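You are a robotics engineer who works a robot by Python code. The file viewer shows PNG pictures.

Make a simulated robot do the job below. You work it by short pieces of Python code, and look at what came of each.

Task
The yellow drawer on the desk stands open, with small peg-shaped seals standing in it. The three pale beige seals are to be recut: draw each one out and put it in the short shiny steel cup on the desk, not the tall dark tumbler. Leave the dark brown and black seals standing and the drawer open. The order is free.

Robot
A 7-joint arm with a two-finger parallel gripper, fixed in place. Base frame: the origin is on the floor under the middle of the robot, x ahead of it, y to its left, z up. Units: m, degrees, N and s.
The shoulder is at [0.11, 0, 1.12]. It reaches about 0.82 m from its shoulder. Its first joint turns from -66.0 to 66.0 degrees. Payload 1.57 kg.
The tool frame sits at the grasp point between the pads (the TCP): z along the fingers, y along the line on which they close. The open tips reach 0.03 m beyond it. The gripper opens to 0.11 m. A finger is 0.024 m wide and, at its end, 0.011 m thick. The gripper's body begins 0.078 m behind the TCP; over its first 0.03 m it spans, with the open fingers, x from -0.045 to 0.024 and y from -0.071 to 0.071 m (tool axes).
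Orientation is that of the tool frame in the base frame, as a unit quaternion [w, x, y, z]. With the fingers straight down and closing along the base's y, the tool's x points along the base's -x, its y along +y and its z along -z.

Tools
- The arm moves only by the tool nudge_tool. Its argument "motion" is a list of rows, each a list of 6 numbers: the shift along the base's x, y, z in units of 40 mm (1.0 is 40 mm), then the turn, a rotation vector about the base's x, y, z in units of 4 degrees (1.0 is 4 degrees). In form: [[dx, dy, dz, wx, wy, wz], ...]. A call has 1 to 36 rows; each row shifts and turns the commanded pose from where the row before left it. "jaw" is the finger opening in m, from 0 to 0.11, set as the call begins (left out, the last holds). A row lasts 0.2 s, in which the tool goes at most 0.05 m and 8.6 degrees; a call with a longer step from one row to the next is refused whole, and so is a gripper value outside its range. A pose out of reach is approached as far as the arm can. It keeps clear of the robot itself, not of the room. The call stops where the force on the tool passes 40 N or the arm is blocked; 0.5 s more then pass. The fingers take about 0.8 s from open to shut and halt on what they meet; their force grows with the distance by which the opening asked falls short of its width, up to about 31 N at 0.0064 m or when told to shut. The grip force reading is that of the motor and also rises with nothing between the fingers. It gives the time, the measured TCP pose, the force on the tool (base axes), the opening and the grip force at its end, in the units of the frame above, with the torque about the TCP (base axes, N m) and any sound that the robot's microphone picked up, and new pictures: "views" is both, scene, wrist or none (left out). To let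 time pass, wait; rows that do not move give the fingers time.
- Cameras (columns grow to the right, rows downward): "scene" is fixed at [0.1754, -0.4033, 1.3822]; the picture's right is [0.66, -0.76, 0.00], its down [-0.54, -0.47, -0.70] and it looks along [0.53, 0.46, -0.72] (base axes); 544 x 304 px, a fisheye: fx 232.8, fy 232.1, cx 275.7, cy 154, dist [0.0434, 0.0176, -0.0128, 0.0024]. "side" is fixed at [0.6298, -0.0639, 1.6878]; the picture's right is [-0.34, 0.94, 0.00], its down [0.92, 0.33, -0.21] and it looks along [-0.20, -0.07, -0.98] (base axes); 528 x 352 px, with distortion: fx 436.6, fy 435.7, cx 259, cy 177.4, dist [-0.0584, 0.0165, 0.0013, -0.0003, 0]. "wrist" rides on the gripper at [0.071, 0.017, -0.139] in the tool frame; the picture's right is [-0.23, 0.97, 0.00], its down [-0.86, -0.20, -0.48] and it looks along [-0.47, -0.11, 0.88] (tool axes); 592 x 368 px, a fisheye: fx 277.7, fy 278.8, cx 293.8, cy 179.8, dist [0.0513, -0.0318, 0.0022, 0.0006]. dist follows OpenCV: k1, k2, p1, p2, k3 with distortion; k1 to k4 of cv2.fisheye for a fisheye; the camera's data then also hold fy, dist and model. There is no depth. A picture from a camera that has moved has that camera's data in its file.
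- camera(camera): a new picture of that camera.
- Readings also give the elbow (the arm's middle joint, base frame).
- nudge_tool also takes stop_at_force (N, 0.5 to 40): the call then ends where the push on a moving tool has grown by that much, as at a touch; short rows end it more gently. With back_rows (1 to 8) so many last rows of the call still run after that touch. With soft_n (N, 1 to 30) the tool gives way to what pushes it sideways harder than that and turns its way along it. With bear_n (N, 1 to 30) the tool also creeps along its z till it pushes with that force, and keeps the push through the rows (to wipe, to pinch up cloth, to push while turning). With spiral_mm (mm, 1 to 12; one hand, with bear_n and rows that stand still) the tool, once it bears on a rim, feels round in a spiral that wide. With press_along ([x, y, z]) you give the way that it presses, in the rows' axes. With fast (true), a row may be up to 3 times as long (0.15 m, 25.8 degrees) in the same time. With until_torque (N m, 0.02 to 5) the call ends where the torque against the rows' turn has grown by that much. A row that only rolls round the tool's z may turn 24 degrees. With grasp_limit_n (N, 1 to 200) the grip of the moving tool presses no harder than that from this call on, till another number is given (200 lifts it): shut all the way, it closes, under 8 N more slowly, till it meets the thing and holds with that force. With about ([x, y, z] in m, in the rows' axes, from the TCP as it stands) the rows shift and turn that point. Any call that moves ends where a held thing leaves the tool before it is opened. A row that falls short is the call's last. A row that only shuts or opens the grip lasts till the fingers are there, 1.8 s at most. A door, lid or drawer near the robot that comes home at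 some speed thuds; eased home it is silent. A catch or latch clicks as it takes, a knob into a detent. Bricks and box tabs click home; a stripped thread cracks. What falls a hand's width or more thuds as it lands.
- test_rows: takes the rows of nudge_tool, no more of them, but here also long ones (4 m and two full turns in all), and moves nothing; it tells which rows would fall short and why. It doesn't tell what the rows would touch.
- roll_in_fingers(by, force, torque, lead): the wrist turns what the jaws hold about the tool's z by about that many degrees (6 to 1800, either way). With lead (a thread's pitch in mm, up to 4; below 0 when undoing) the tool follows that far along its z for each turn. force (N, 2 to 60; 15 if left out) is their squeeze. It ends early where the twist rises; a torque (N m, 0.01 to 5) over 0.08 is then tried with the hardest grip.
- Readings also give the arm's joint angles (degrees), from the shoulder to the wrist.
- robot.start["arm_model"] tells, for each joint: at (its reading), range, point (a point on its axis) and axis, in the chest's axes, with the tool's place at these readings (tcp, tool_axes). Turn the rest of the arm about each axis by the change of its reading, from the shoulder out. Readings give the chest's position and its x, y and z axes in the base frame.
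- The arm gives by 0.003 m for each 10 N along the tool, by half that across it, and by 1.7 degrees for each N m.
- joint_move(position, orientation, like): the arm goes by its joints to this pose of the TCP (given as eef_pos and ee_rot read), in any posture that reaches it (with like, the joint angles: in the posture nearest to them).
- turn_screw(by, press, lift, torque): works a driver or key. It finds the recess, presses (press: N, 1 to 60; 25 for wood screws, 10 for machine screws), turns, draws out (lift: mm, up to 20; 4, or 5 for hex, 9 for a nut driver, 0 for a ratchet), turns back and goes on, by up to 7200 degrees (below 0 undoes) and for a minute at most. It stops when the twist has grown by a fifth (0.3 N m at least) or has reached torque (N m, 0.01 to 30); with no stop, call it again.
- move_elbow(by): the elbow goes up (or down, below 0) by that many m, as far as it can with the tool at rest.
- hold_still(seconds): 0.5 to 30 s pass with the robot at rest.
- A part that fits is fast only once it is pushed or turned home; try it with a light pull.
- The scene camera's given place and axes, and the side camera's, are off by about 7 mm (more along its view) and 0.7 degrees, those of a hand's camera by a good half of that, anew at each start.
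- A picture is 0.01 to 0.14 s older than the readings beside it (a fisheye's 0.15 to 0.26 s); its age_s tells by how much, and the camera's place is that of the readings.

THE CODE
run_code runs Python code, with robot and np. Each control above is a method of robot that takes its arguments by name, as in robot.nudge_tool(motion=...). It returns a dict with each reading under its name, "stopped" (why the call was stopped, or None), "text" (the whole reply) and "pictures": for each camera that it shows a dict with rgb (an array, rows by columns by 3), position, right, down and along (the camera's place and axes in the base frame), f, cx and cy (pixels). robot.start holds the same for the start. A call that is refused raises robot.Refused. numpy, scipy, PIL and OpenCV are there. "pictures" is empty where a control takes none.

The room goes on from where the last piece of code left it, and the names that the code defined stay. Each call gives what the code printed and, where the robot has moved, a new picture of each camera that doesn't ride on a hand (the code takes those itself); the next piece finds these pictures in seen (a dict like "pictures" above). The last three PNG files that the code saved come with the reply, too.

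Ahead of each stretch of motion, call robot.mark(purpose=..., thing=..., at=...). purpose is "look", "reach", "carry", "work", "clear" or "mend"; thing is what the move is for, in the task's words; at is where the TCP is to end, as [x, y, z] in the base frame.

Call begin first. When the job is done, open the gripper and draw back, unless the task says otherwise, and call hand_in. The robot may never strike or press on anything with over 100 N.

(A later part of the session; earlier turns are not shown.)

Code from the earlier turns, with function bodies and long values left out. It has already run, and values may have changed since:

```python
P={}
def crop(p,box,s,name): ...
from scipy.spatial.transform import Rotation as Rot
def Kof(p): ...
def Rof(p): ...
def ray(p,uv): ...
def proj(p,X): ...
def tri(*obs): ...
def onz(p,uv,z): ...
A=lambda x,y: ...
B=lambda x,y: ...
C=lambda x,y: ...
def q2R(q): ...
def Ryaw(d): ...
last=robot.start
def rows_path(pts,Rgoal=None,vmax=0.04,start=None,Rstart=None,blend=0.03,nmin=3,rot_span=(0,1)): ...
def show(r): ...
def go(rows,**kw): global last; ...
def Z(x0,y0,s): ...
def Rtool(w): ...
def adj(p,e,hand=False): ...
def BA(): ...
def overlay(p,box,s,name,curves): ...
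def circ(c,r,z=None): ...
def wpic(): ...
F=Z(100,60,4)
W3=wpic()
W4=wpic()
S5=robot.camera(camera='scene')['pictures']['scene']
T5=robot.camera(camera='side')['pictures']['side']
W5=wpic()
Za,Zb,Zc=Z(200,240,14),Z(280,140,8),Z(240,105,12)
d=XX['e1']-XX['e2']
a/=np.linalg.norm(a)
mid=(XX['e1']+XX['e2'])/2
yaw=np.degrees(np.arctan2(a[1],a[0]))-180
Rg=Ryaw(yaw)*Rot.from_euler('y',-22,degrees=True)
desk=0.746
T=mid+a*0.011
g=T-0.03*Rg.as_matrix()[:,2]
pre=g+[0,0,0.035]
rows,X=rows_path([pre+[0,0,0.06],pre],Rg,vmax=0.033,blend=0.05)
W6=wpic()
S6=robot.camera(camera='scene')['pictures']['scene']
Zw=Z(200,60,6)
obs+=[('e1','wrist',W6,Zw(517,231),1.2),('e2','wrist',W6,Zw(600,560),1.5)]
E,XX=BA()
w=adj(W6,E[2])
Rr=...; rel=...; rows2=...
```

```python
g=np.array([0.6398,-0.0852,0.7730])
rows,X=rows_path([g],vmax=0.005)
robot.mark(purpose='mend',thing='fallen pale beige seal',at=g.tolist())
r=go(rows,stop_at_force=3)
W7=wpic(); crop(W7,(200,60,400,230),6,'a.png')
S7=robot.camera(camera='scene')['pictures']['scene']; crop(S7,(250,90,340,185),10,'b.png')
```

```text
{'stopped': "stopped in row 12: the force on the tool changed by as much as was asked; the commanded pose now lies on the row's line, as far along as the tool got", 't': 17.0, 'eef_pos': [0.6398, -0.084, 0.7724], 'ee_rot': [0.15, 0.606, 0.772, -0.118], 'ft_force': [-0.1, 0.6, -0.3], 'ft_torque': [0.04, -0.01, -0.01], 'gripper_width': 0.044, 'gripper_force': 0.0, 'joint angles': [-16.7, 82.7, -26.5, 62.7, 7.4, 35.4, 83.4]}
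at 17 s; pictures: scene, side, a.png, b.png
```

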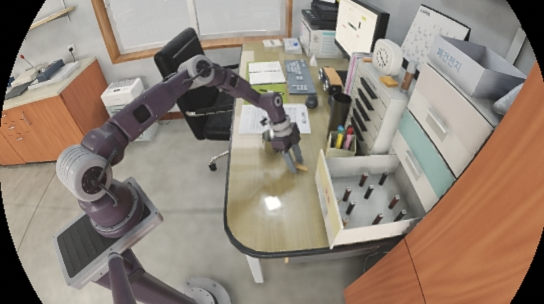

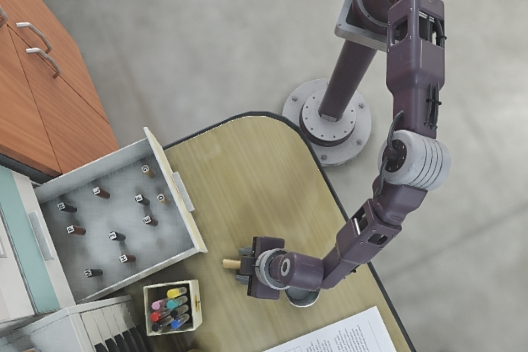

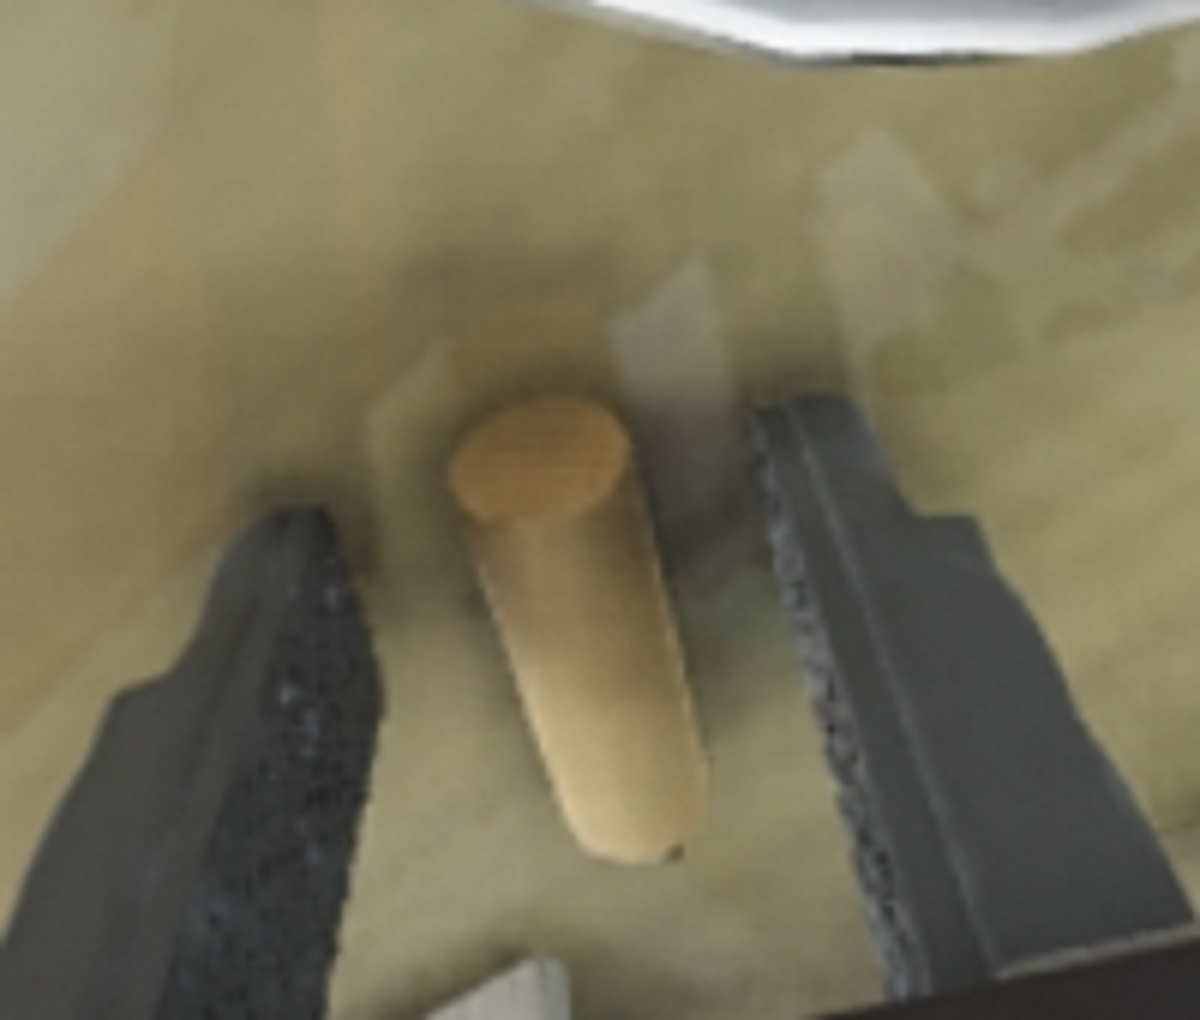

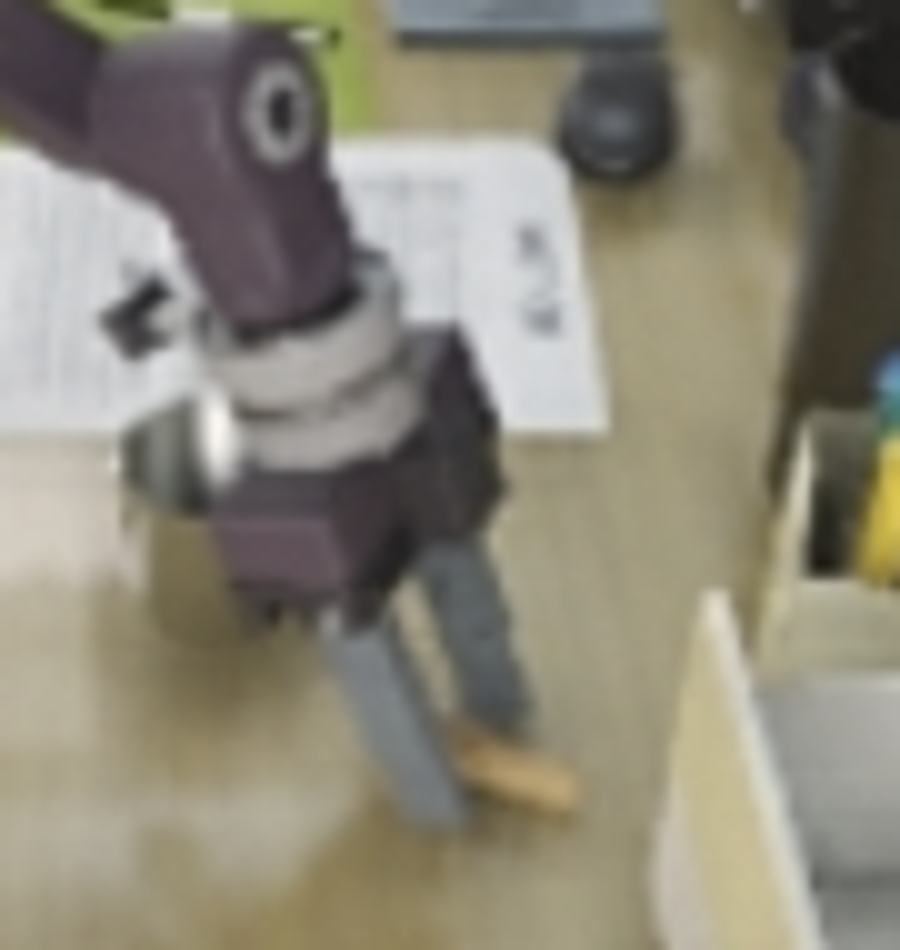

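```python
r=go([[0]*6],jaw=0.0,grasp_limit_n=200)
W8=wpic(); crop(W8,(200,60,400,230),6,'a.png')
obs+=[('e1','wrist',W7,Zw(541,459),1.2),('e2','wrist',W7,Zw(635,797),1.5)]
E,XX=BA()
Rt=q2R(last['ee_rot']); s1=Rt.inv().apply(XX['e1']-last['eef_pos']); s2=Rt.inv().apply(XX['e2']-last['eef_pos']); print(s1,s2)
overlay(adj(W8,E[2]),(0,0,592,368),2,'b.png',[circ(XX['cup'],.034)])
```

```text
{'stopped': None, 't': 17.7, 'eef_pos': [0.6398, -0.084, 0.7725], 'ee_rot': [0.15, 0.606, 0.772, -0.118], 'ft_force': [-0.3, -0.2, 0.9], 'ft_torque': [-0.02, 0.01, 0.01], 'gripper_width': 0.0166, 'gripper_force': 31.0, 'joint angles': [-16.7, 82.7, -26.5, 62.7, 7.4, 35.4, 83.4]}
cost 32.939832496621236
[[-0.0005 -0.0011  0.0064 -0.0069 -0.0028  0.0016]
 [ 0.0019  0.005  -0.0068 -0.0061  0.0002 -0.0048]
 [-0.      0.0009  0.0072  0.0049  0.0032  0.0004]]
G [ 0.5259 -0.3502  0.813 ] [0.0008 0.0011 0.002 ]
K [ 0.6269 -0.2637  0.8162] [0.0007 0.0009 0.0026]
Q [ 0.5718 -0.295   0.8171] [0.0007 0.0013 0.0031]
blkE [ 0.677  -0.3584  0.8128] [0.001  0.0013 0.0025]
blkF [ 0.5872 -0.3396  0.8122] [0.0007 0.0012 0.0021]
blkR [ 0.6577 -0.4832  0.8132] [0.0012 0.0019 0.0033]
blkW [ 0.7622 -0.3765  0.811 ] [0.0013 0.0015 0.0033]
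brnB [ 0.6229 -0.3053  0.813 ] [0.0007 0.0011 0.0025]
brnH [ 0.7111 -0.3197  0.8151] [0.0011 0.0013 0.003 ]
brnL [ 0.6034 -0.4286  0.8113] [0.0011 0.0016 0.003 ]
brnP [ 0.6944 -0.4446  0.8148] [0.0012 0.0017 0.0032]
cup [0.6441 0.0335 0.8161] [0.0009 0.0009 0.0033]
e1 [ 0.6387 -0.0789  0.7489] [0.0007 0.0011 0.0016]
e2 [ 0.6519 -0.1357  0.7472] [0.0008 0.0012 0.0015]
frontTL [ 0.4577 -0.3616  0.8802] [0.0009 0.0011 0.0019]
frontTR [ 0.6457 -0.176   0.8801] [0.0014 0.0011 0.0037]
[[-0.7, -0.4], [-0.1, 1.0], [-2.0, -0.1], [0.7, -0.4], [1.0, 0.7], [-0.5, -0.4], [0.5, 0.8], [0.2, 0.4], [0.0, -0.7], [-0.0, -0.4]]
[0.0136 0.0002 0.0199] [-0.0398 -0.0005  0.0433]
at 18 s; pictures: scene, side, a.png, b.png
```

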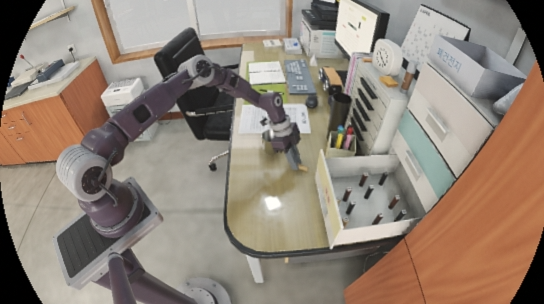

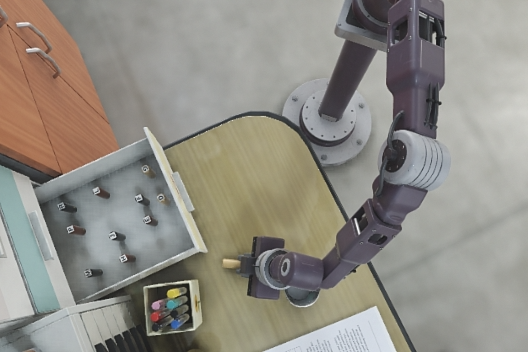

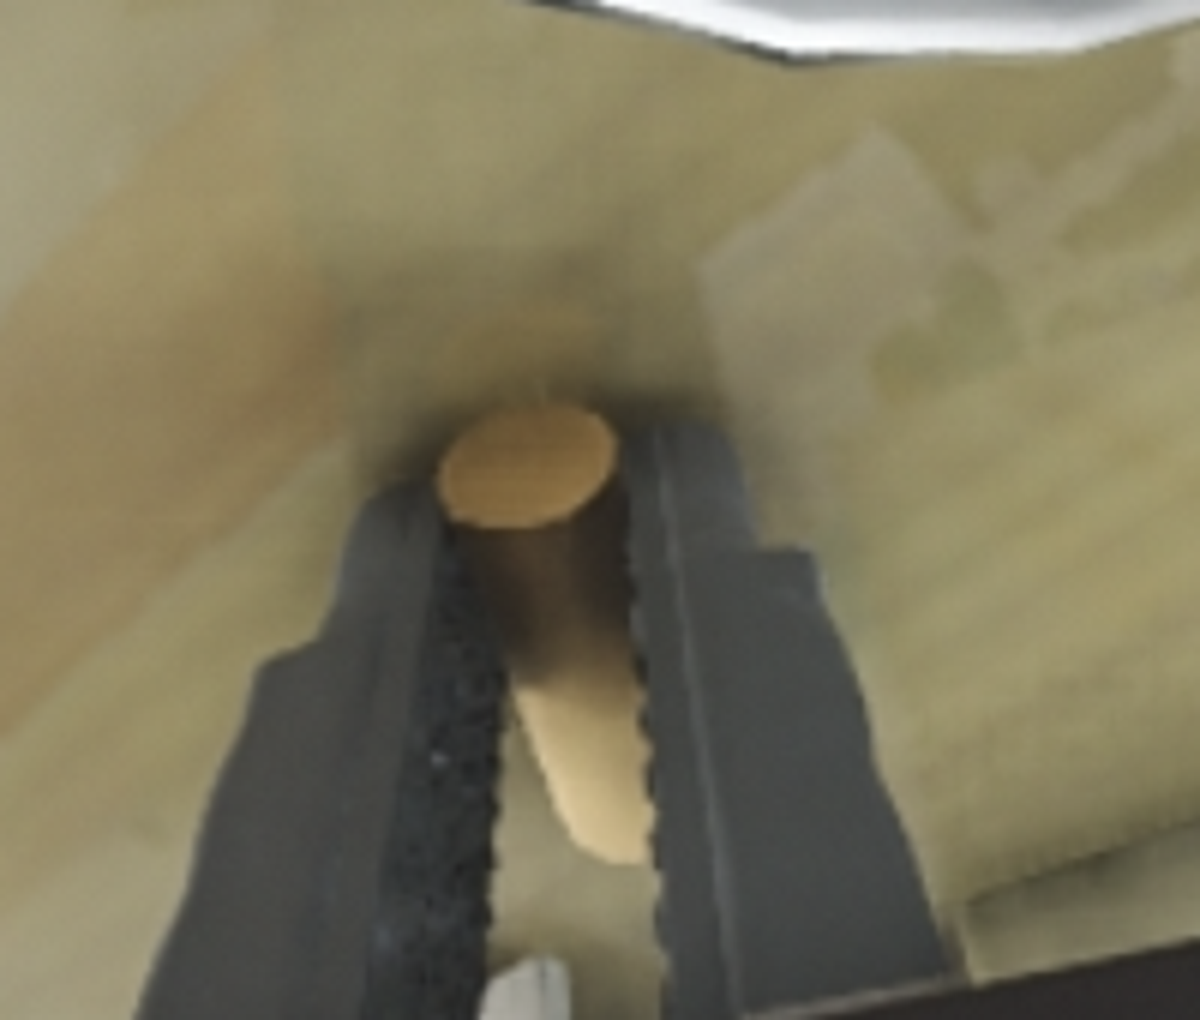

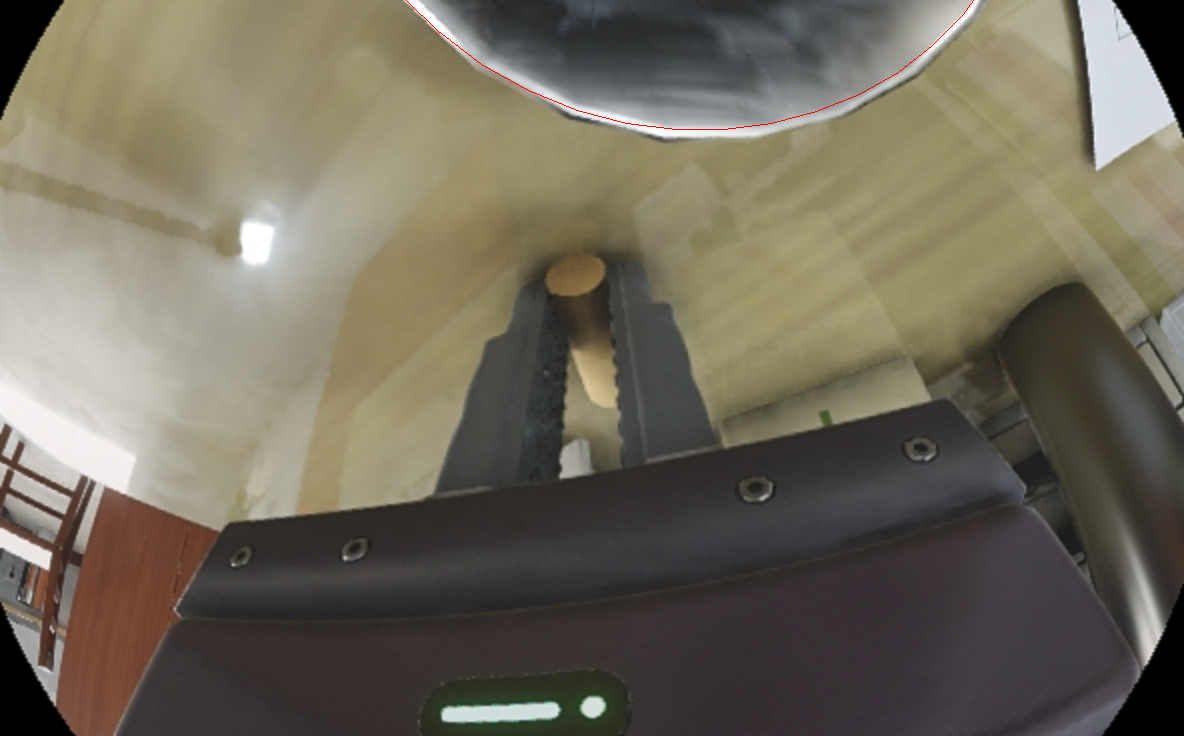

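```python
w=adj(W6,E[2])
for uv in [(757,410),(850,398),(915,516),(975,517),(1060,660),(1195,930)]:
    o,d=ray(w,Zw(*uv)); o=Rtool(W6).T@(o-W6['tcp']); d=Rtool(W6).T@d; print(o+d*(0.012-o[0])/d[0]-[0,.022,0])
cup=np.array([0.644,0.0335,0.816])
def fingerpts(wd):
    return np.array([[x,s*(wd/2+t),z] for z in np.linspace(-.078,.03,109) for x in (-.012,0,.012) for s in(-1,1) for t in (0,(.011 if z>.008 else .017))])
def sealpts(s1,s2,r=.009):
    ax=(s2-s1)/np.linalg.norm(s2-s1); b=np.array([0,1.,0]); c=np.cross(ax,b)
    return np.array([s1+(s2-s1)*f+r*(np.cos(t)*b+np.sin(t)*c) for f in np.linspace(0,1,30) for t in np.linspace(0,6.28,12)])
def cupclear(Pw):
    rr=np.linalg.norm(Pw[:,:2]-cup[:2],axis=1); q=np.c_[rr,Pw[:,2]]
    a_,b_=np.array([.025,.743]),np.array([.033,.816]); t=np.clip((q-a_)@(b_-a_)/np.sum((b_-a_)**2),0,1)
    return np.linalg.norm(q-a_-np.outer(t,b_-a_),axis=1).min()
Rr=Ryaw(-102)*Rot.from_euler('y',46,degrees=True)
h=Ryaw(-102).as_matrix()[:,0]
for dz in (0.006,0,-0.006):
  for s in (0.002,0.005,0.008,0.011):
    rel=cup+h*s+[0,0,dz]-0.026*Rr.as_matrix()[:,2]
    print(dz,s,round(cupclear(rel+Rr.apply(fingerpts(.025))),4),round(cupclear(rel+Rr.apply(sealpts(s1,s2))),4),(rel+Rr.apply(s2))[2].round(3))
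rel=cup+h*0.007+[0,0,0.002]-0.026*Rr.as_matrix()[:,2]
p=np.array(last['eef_pos'])
hov=rel+[0,0,0.05]
rows,X=rows_path([[p[0],p[1],0.905],[rel[0],rel[1],0.905],hov],Rr,vmax=0.022,blend=[0.06,0.02],rot_span=(.08,.95))
print(rel,len(rows),robot.test_rows(motion=rows)['text'])
Rc=q2R(last['ee_rot'])
for rw,x in zip(rows,X[1:]):
    Rc=Rot.from_rotvec(np.array(rw[3:])*4,degrees=True)*Rc
    print(x,round(cupclear(x+Rc.apply(np.r_[fingerpts(.018),sealpts(s1,s2)])),3),x+Rc.apply(s2),x+Rc.apply([-.045,0.06,-.078]))
```

```text
[0.012  0.0011 0.0291]
[0.012  0.0104 0.0269]
[ 0.012   0.0107 -0.0053]
[ 0.012   0.0152 -0.0079]
[ 0.012   0.0152 -0.0339]
[ 0.012   0.0144 -0.0647]
0.006 0.002 0.0072 0.0079 0.781
0.006 0.005 0.0083 0.0109 0.781
0.006 0.008 0.0078 0.0138 0.781
0.006 0.011 0.0066 0.0139 0.781
0 0.002 0.0043 0.0072 0.775
0 0.005 0.0047 0.0102 0.775
0 0.008 0.0046 0.0132 0.775
0 0.011 0.0048 0.0118 0.775
-0.006 0.002 0.0024 0.0066 0.769
-0.006 0.005 0.0012 0.0095 0.769
-0.006 0.008 0.0001 0.0125 0.769
-0.006 0.011 0.0006 0.0097 0.769
[0.6416 0.0221 0.8361] 14 every row is in reach
[ 0.6398 -0.084   0.7766] 0.048 [ 0.6519 -0.1357  0.7513] [ 0.7011 -0.0819  0.8657]
[ 0.6398 -0.084   0.7875] 0.052 [ 0.6519 -0.1357  0.7622] [ 0.7011 -0.0819  0.8766]
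[ 0.6398 -0.084   0.8052] 0.062 [ 0.6505 -0.1337  0.7755] [ 0.7011 -0.0913  0.8941]
[ 0.6398 -0.084   0.8256] 0.071 [ 0.6485 -0.1301  0.7901] [ 0.7007 -0.1046  0.9127]
[ 0.6398 -0.084   0.8461] 0.069 [ 0.6466 -0.1256  0.8051] [ 0.6998 -0.1175  0.9297]
[ 0.6398 -0.0819  0.8664] 0.068 [ 0.645  -0.1185  0.8206] [ 0.6983 -0.1278  0.945 ]
[ 0.64   -0.0744  0.8852] 0.069 [ 0.6436 -0.1053  0.8353] [ 0.6965 -0.1319  0.9574]
[ 0.6402 -0.0594  0.8988] 0.069 [ 0.6427 -0.084   0.8454] [ 0.6943 -0.1275  0.9631]
[ 0.6405 -0.0399  0.9045] 0.056 [ 0.642  -0.0579  0.8485] [ 0.6918 -0.1175  0.9597]
[ 0.6409 -0.0195  0.905 ] 0.035 [ 0.6417 -0.0306  0.8472] [ 0.6889 -0.1053  0.9501]
[0.6412 0.0009 0.905 ] 0.027 [ 0.6416 -0.003   0.8463] [ 0.6857 -0.0916  0.9391]
[0.6415 0.0174 0.8999] 0.03 [0.6418 0.0197 0.8411] [ 0.6827 -0.0798  0.9238]
[0.6416 0.0218 0.8901] 0.025 [0.6418 0.0253 0.8314] [ 0.6821 -0.0762  0.9119]
[0.6416 0.0221 0.8861] 0.022 [0.6418 0.0256 0.8273] [ 0.6821 -0.0759  0.9079]
at 18 s; pictures: scene, side
```

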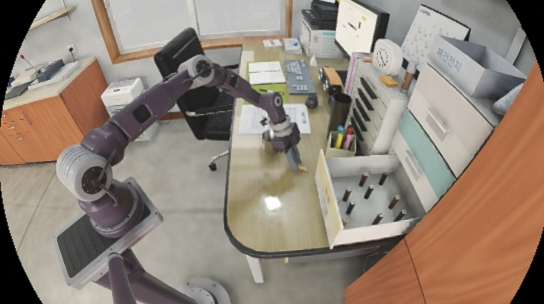

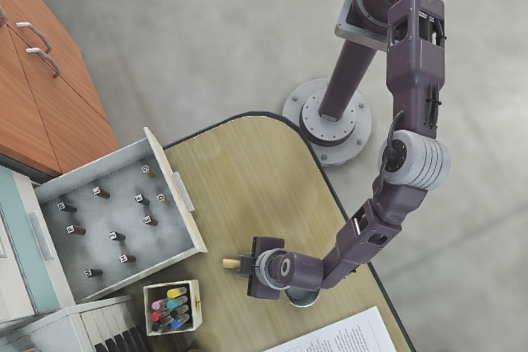

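```python
tb=onz(adj(W4,E[2]),Z(150,20,4)(935,735),0.74); print('tumbler',tb)
assert tb[0]>0.77
def fingerpts(wd):
    return np.array([[x,s*(wd/2+t),z] for z in np.linspace(-.078,.03,109) for x in (-.012,0,.012) for s in(-1,1) for t in (0,(.011 if z>-.004 else .016))])
robot.mark(purpose='carry',thing='first pale beige seal to the steel cup',at=rel.tolist())
r=go(rows)
W9=wpic(); overlay(adj(W9,E[2]),(200,60,400,260),5,'a.png',[circ(cup,.034)])
S=robot.camera(camera='scene')['pictures']['scene']; Rt=q2R(last['ee_rot'])
overlay(adj(S,E[0]),(235,85,315,165),11,'b.png',[circ(cup,.034),last['eef_pos']+Rt.apply([s1,s2])])
```

```text
tumbler [ 0.8664 -0.1185  0.74  ]
{'stopped': None, 't': 20.9, 'eef_pos': [0.6431, 0.0197, 0.8855], 'ee_rot': [-0.245, 0.716, 0.579, 0.304], 'ft_force': [1.1, 1.1, 0.6], 'ft_torque': [0.05, 0.02, 0.01], 'gripper_width': 0.0165, 'gripper_force': 31.1, 'joint angles': [18.4, 70.9, 13.1, 57.4, 39.5, 60.5, 65.6]}
at 21 s; pictures: scene, side, a.png, b.png
```

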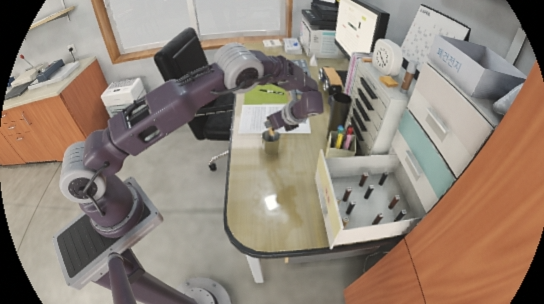

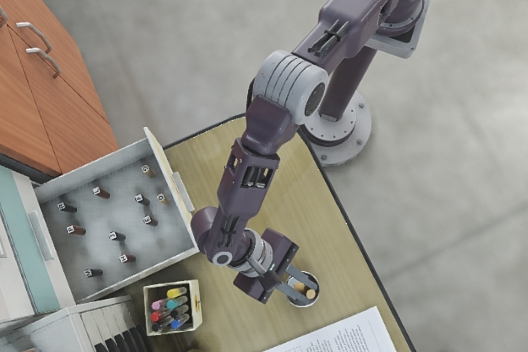

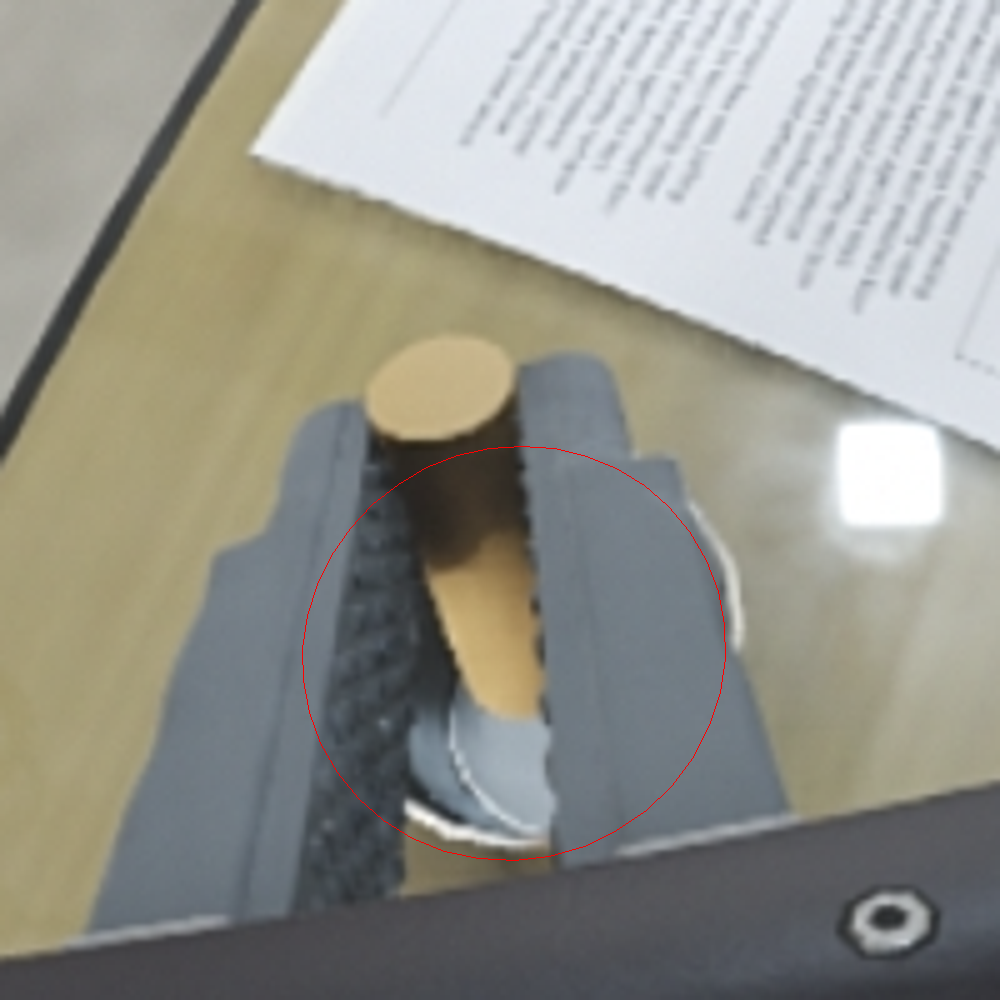

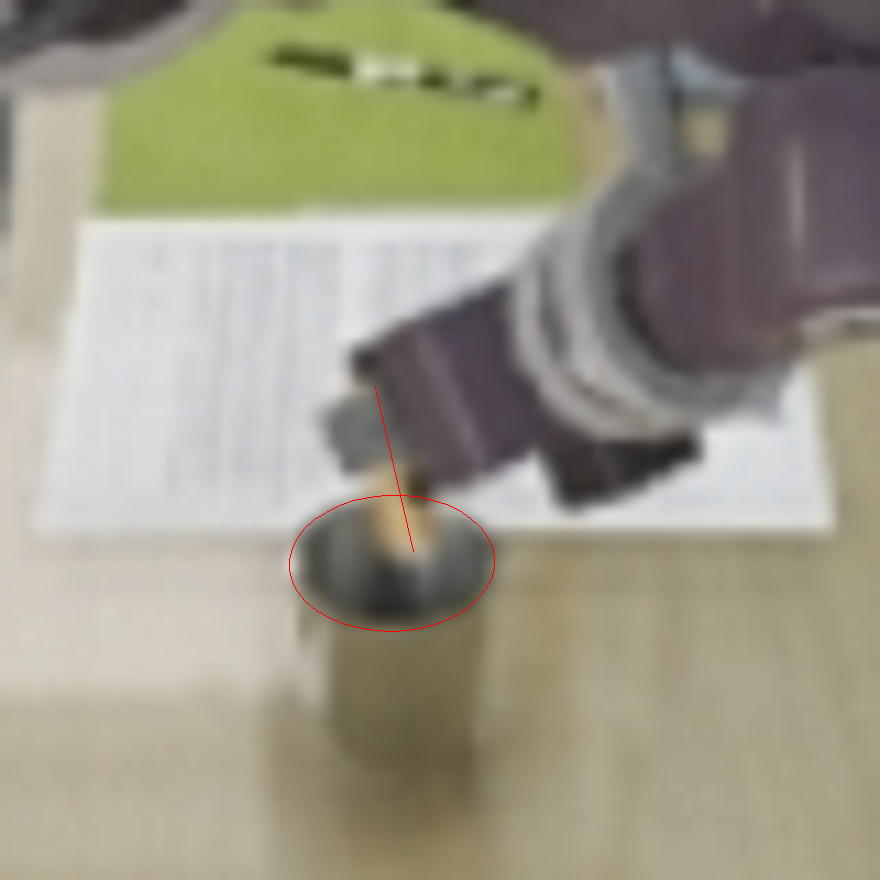

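```python
goal=[0.6438,0.0222,0.835]
rows,X=rows_path([goal],vmax=0.012)
r=go(rows)
W9=wpic(); overlay(adj(W9,E[2]),(200,60,400,260),5,'a.png',[circ(cup,.034)])
S=robot.camera(camera='side')['pictures']['side']; crop(S,(260,250,340,330),10,'b.png')
```

```text
{'stopped': None, 't': 22.8, 'eef_pos': [0.643, 0.0235, 0.8354], 'ee_rot': [-0.245, 0.716, 0.579, 0.304], 'ft_force': [-0.8, 0.4, -0.4], 'ft_torque': [0.0, 0.02, -0.01], 'gripper_width': 0.0165, 'gripper_force': 30.9, 'joint angles': [18.1, 77.8, 13.6, 53.4, 39.2, 58.5, 63.4]}
at 23 s; pictures: scene, side, a.png, b.png
```

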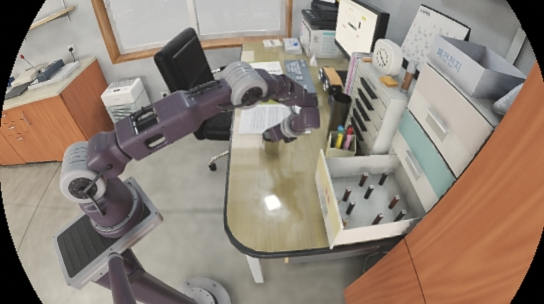

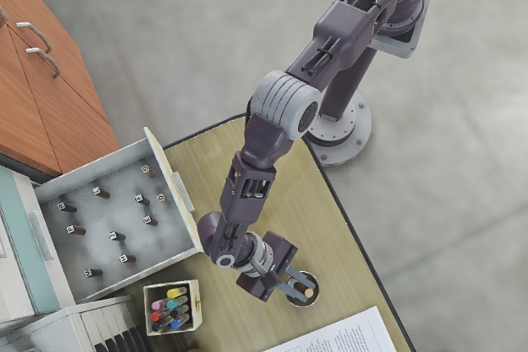

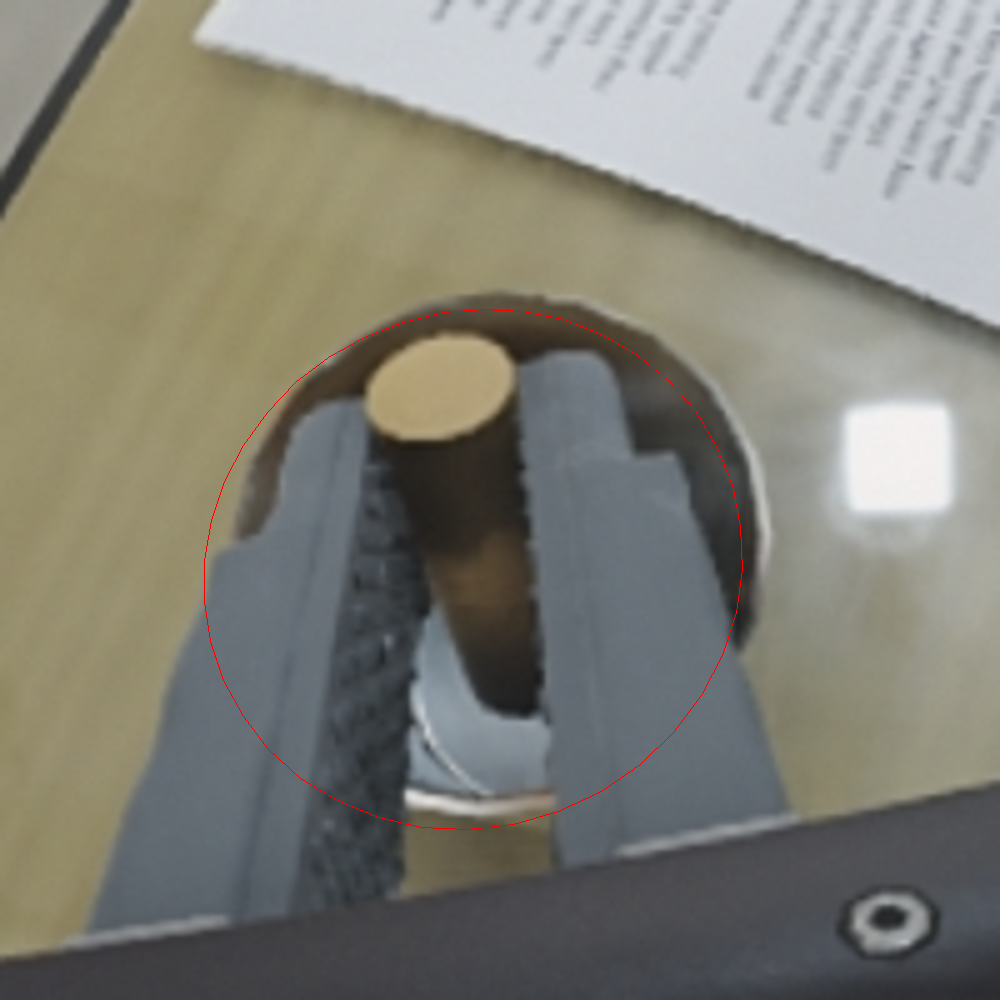

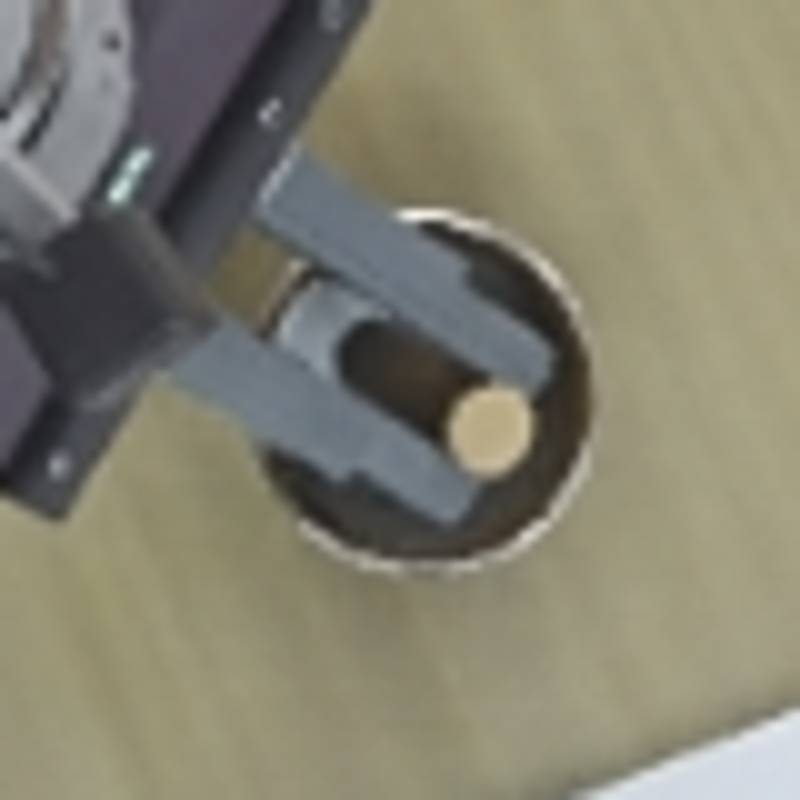

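```python
robot.mark(purpose='clear',thing='first pale beige seal in the steel cup',at=last['eef_pos'])
r=go([[0]*6],jaw=0.026)
W9=wpic(); crop(W9,(200,60,400,260),5,'a.png')
Q=np.array([0.5712,-0.2953,0.815]); p=np.array(last['eef_pos'])
rows,X=rows_path([[p[0],p[1]-0.005,0.955],[Q[0],Q[1],0.965],[Q[0],Q[1],0.865]],Ryaw(-45),vmax=0.038,blend=[0.07,0.04],rot_span=(.06,.7))
print(len(rows),robot.test_rows(motion=rows)['text']); print(X)
```

```text
{'stopped': None, 't': 23.8, 'eef_pos': [0.643, 0.0234, 0.8354], 'ee_rot': [-0.245, 0.716, 0.579, 0.303], 'ft_force': [-0.5, 0.0, 0.3], 'ft_torque': [0.05, 0.02, 0.02], 'gripper_width': 0.0263, 'gripper_force': 0.0, 'joint angles': [18.1, 77.8, 13.6, 53.4, 39.2, 58.5, 63.4]}
18 every row is in reach
[[ 0.643   0.0234  0.8354]
 [ 0.643   0.0231  0.842 ]
 [ 0.643   0.0224  0.8596]
 [ 0.643   0.0211  0.8882]
 [ 0.6417  0.014   0.9202]
 [ 0.6372 -0.0065  0.945 ]
 [ 0.6304 -0.0366  0.9559]
 [ 0.6231 -0.0687  0.9578]
 [ 0.6157 -0.1009  0.9588]
 [ 0.6083 -0.1331  0.9598]
 [ 0.601  -0.1652  0.9609]
 [ 0.5936 -0.1974  0.9619]
 [ 0.5863 -0.2295  0.9629]
 [ 0.5789 -0.2617  0.9637]
 [ 0.5725 -0.2894  0.9497]
 [ 0.5712 -0.2953  0.9178]
 [ 0.5712 -0.2953  0.8892]
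 [ 0.5712 -0.2953  0.8716]
 [ 0.5712 -0.2953  0.865 ]]
at 24 s; pictures: scene, side, a.png
```

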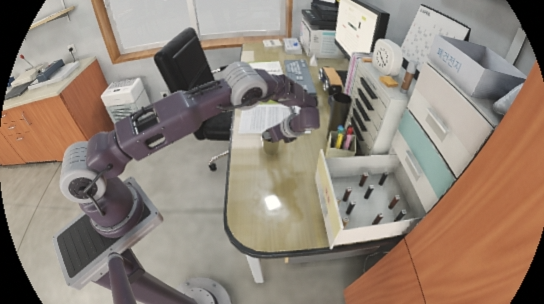

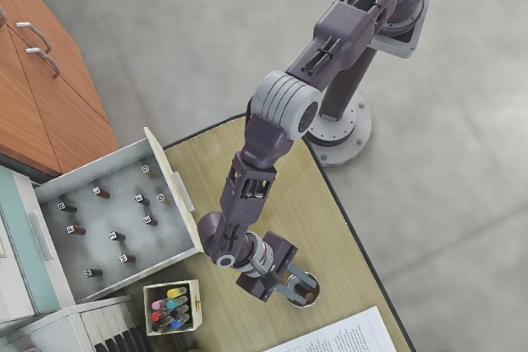

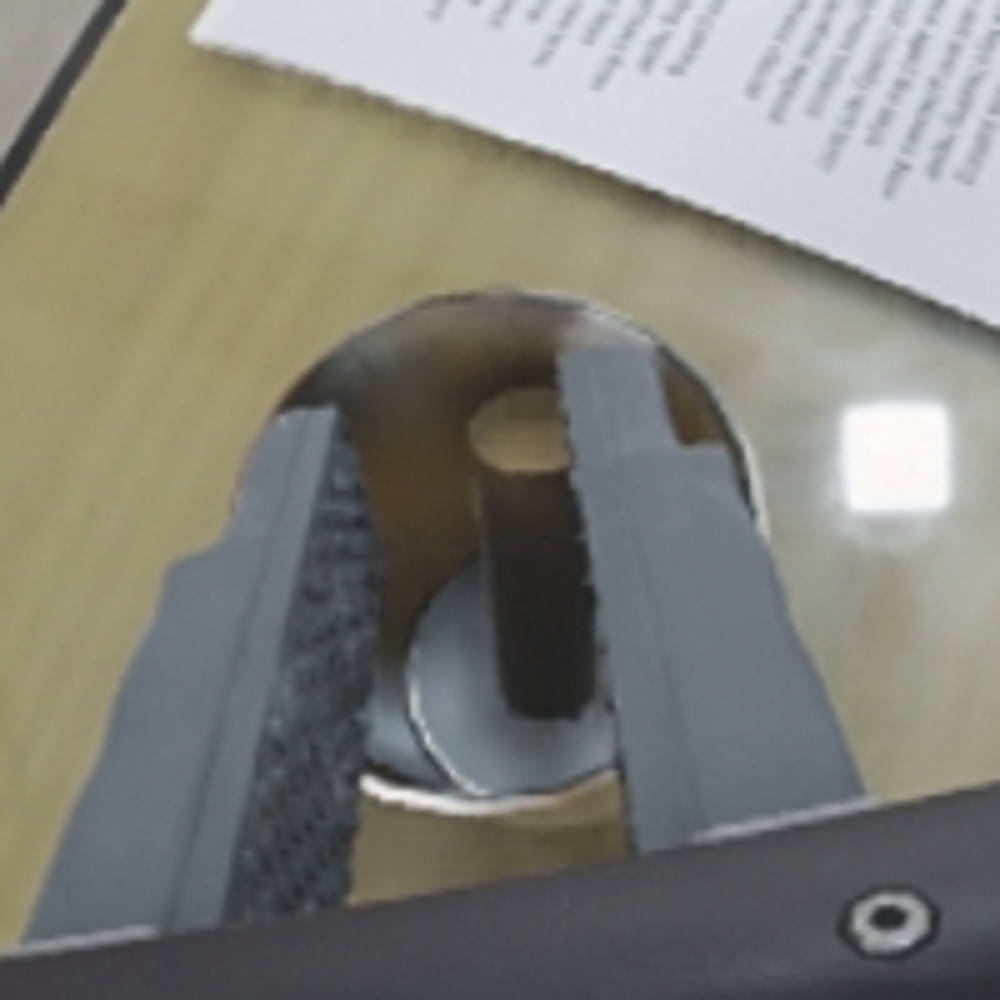

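```python
up=p+[0,-0.002,0.04]
robot.mark(purpose='clear',thing='steel cup',at=up.tolist())
rows,X=rows_path([up],vmax=0.025); r=go(rows)
rows,X=rows_path([[up[0]-.005,up[1]-0.03,0.955],[Q[0],Q[1],0.97],[Q[0],Q[1],0.865]],Ryaw(-45),vmax=0.036,blend=[0.07,0.04],rot_span=(0,.65))
t=robot.test_rows(motion=rows)['text']; print(t); assert 'every row' in t
robot.mark(purpose='reach',thing='second pale beige seal',at=[Q[0],Q[1],0.815])
r=go(rows,jaw=0.04)
W10=wpic(); overlay(adj(W10,E[2]),(170,60,370,230),6,'a.png',[circ(XX[k],.008) for k in ['Q','G','blkF','brnB']])
S=robot.camera(camera='side')['pictures']['side']; crop(S,(260,250,340,330),10,'b.png')
```

```text
{'stopped': None, 't': 24.8, 'eef_pos': [0.6423, 0.0203, 0.8753], 'ee_rot': [-0.245, 0.716, 0.579, 0.303], 'ft_force': [0.3, 0.0, -0.5], 'ft_torque': [0.01, 0.01, -0.02], 'gripper_width': 0.0263, 'gripper_force': 0.0, 'joint angles': [18.4, 72.0, 13.2, 57.1, 39.4, 59.9, 65.1]}
every row is in reach
{'stopped': None, 't': 28.8, 'eef_pos': [0.5701, -0.2944, 0.8658], 'ee_rot': [-0.004, 0.385, 0.923, 0.0], 'ft_force': [0.8, -0.8, 0.1], 'ft_torque': [0.0, -0.01, 0.0], 'gripper_width': 0.0405, 'gripper_force': 0.0, 'joint angles': [27.5, 70.2, -0.5, 51.8, 0.6, 58.4, 17.3]}
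at 29 s; pictures: scene, side, a.png, b.png
```

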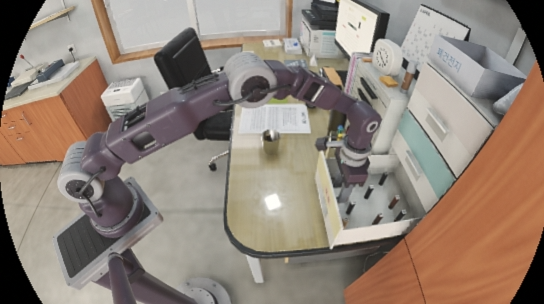

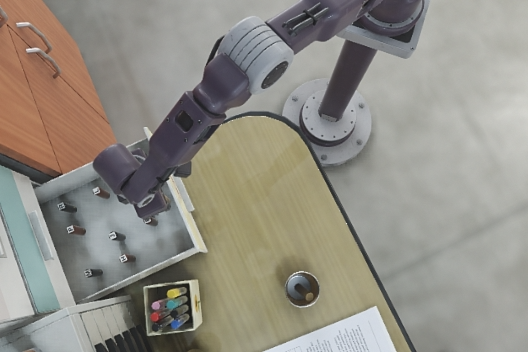

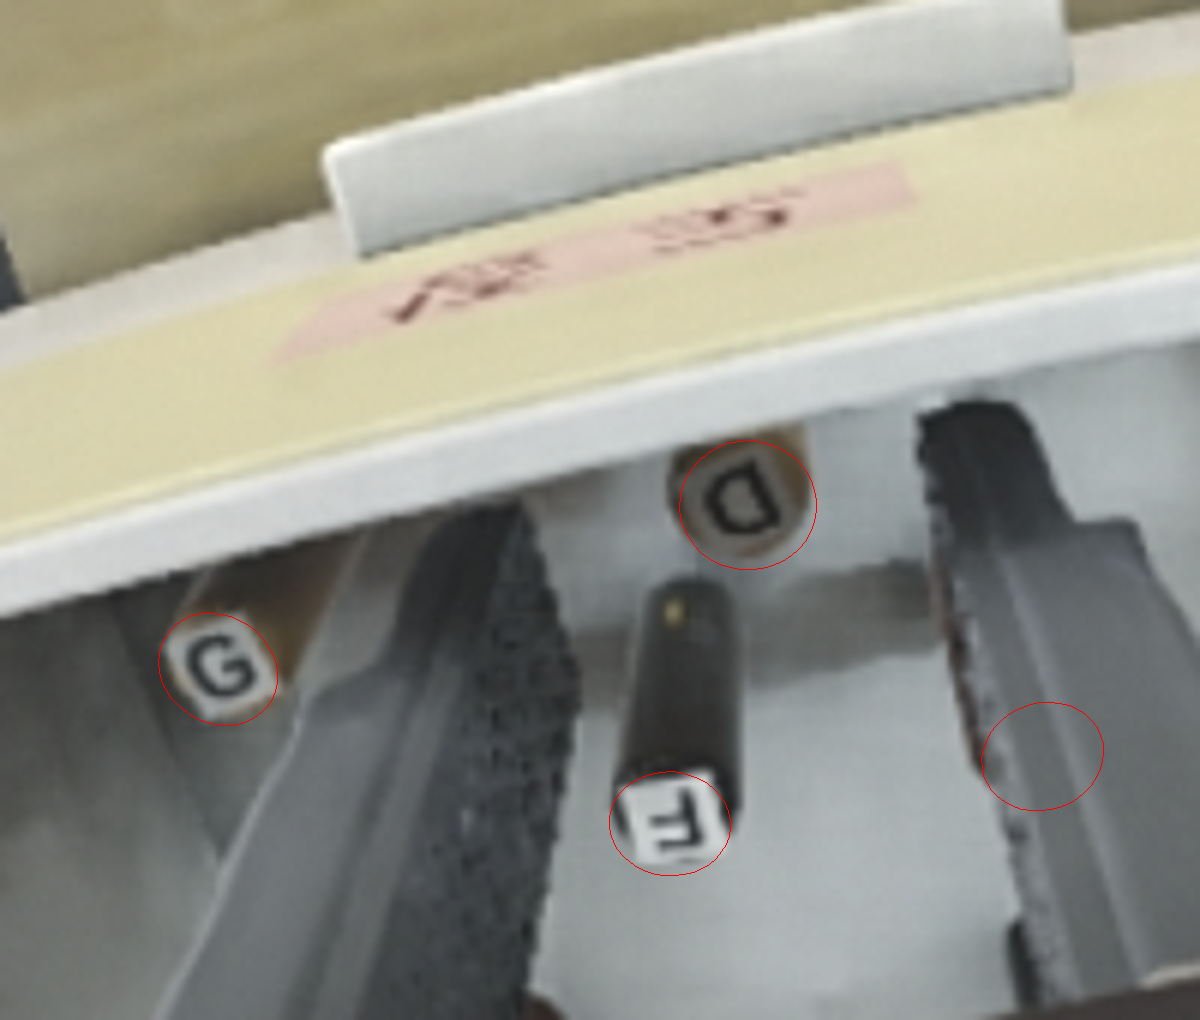

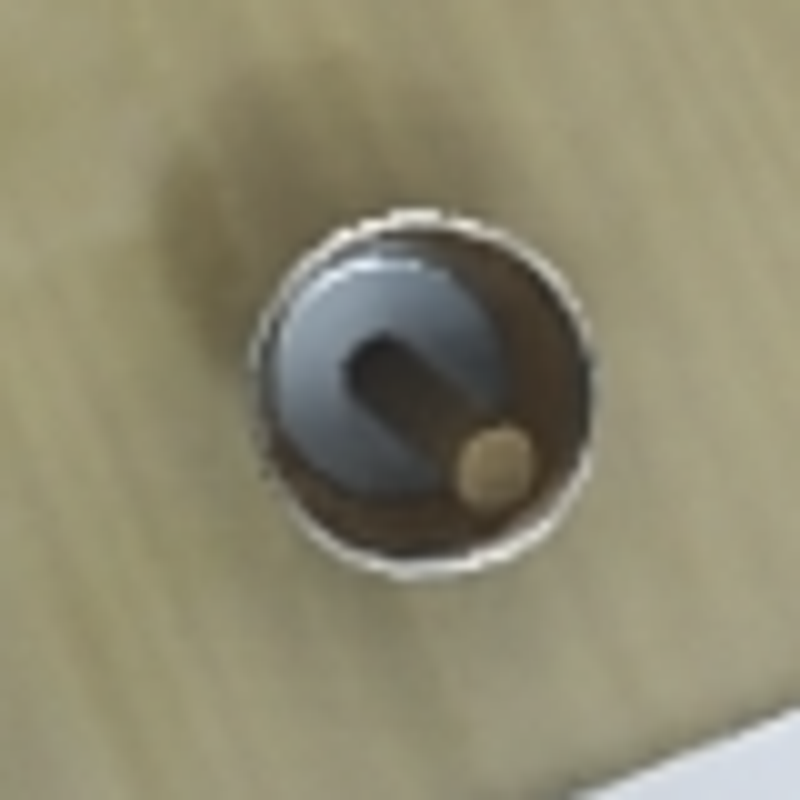

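```python
Zq=Z(170,60,6); w=adj(W10,E[2])
Qx=onz(w,Zq(741,499),0.8155); Gx=onz(w,Zq(221,668),0.813); print(Qx,Gx)
sd=adj(P['side'],E[1]); Zs=Z(260,250,10)
print('K in cup',onz(sd,Zs(496,467),0.80)-cup,onz(sd,Zs(382,372),0.747)-cup)
goal=[Qx[0],Qx[1],0.816]
rows,X=rows_path([goal],vmax=0.016); r=go(rows)
assert r['stopped'] is None
r=go([[0]*6],jaw=0.0)
W11=wpic(); crop(W11,(170,60,370,260),5,'a.png')
```

```text
[ 0.571  -0.2951  0.8155] [ 0.5262 -0.3496  0.813 ]
K in cup [ 0.0101  0.0204 -0.016 ] [ 0.0008 -0.0018 -0.069 ]
{'stopped': None, 't': 30.4, 'eef_pos': [0.5717, -0.295, 0.8152], 'ee_rot': [-0.003, 0.385, 0.923, -0.001], 'ft_force': [-1.1, 0.4, -0.2], 'ft_torque': [0.02, -0.01, 0.03], 'gripper_width': 0.0405, 'gripper_force': 0.0, 'joint angles': [27.6, 76.7, -0.2, 48.9, 0.2, 54.8, 17.6]}
{'stopped': None, 't': 31.1, 'eef_pos': [0.5717, -0.295, 0.8154], 'ee_rot': [-0.003, 0.385, 0.923, 0.0], 'ft_force': [0.0, 0.1, -0.4], 'ft_torque': [0.02, -0.01, 0.03], 'gripper_width': 0.0163, 'gripper_force': 31.3, 'joint angles': [27.6, 76.6, -0.2, 48.9, 0.2, 54.8, 17.5]}
at 31 s; pictures: scene, side, a.png
```

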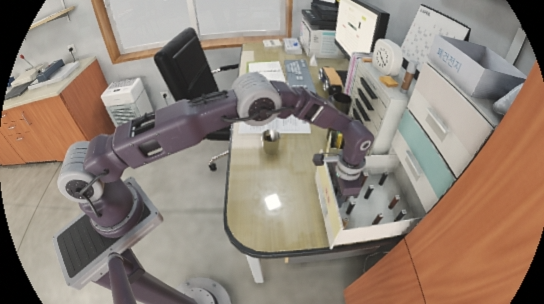

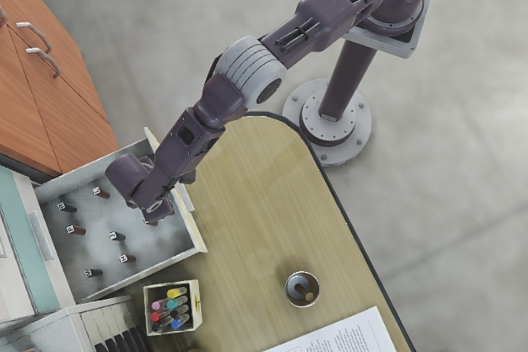

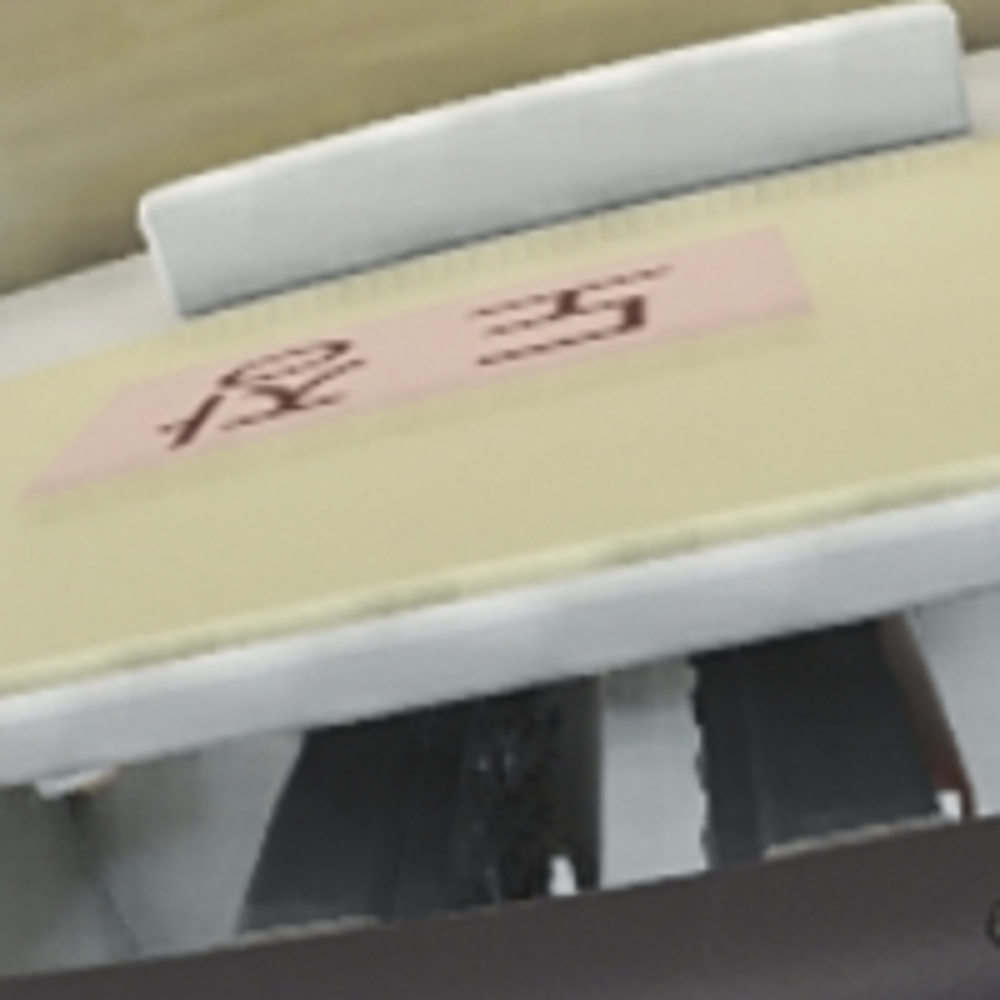

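```python
cup=np.array([0.645,0.034,0.816])
ang=np.radians(185); rel=cup+[0.014*np.cos(ang),0.014*np.sin(ang),0.033]
p=last['eef_pos']
rows,X=rows_path([[p[0],p[1],0.985],[rel[0],rel[1],0.955],[rel[0],rel[1],0.895]],Ryaw(-20),vmax=0.03,blend=[0.04,0.05],rot_span=(.28,.9))
t=robot.test_rows(motion=rows)['text']; print(len(rows),t); assert 'every row' in t
robot.mark(purpose='carry',thing='second pale beige seal to the steel cup',at=rel.tolist())
r=go(rows)
W12=wpic(); overlay(adj(W12,E[2]),(200,40,400,220),5,'a.png',[circ(cup,.034)])
S=robot.camera(camera='scene')['pictures']['scene']; crop(S,(235,85,315,165),11,'b.png')
```

```text
21 every row is in reach
{'stopped': None, 't': 35.6, 'eef_pos': [0.6306, 0.0322, 0.8952], 'ee_rot': [0.004, 0.173, 0.985, 0.0], 'ft_force': [0.4, -0.3, -0.4], 'ft_torque': [-0.01, 0.02, -0.01], 'gripper_width': 0.0163, 'gripper_force': 31.1, 'joint angles': [-8.1, 61.2, 1.3, 66.4, -1.5, 52.0, 29.6]}
at 36 s; pictures: scene, side, a.png, b.png
```

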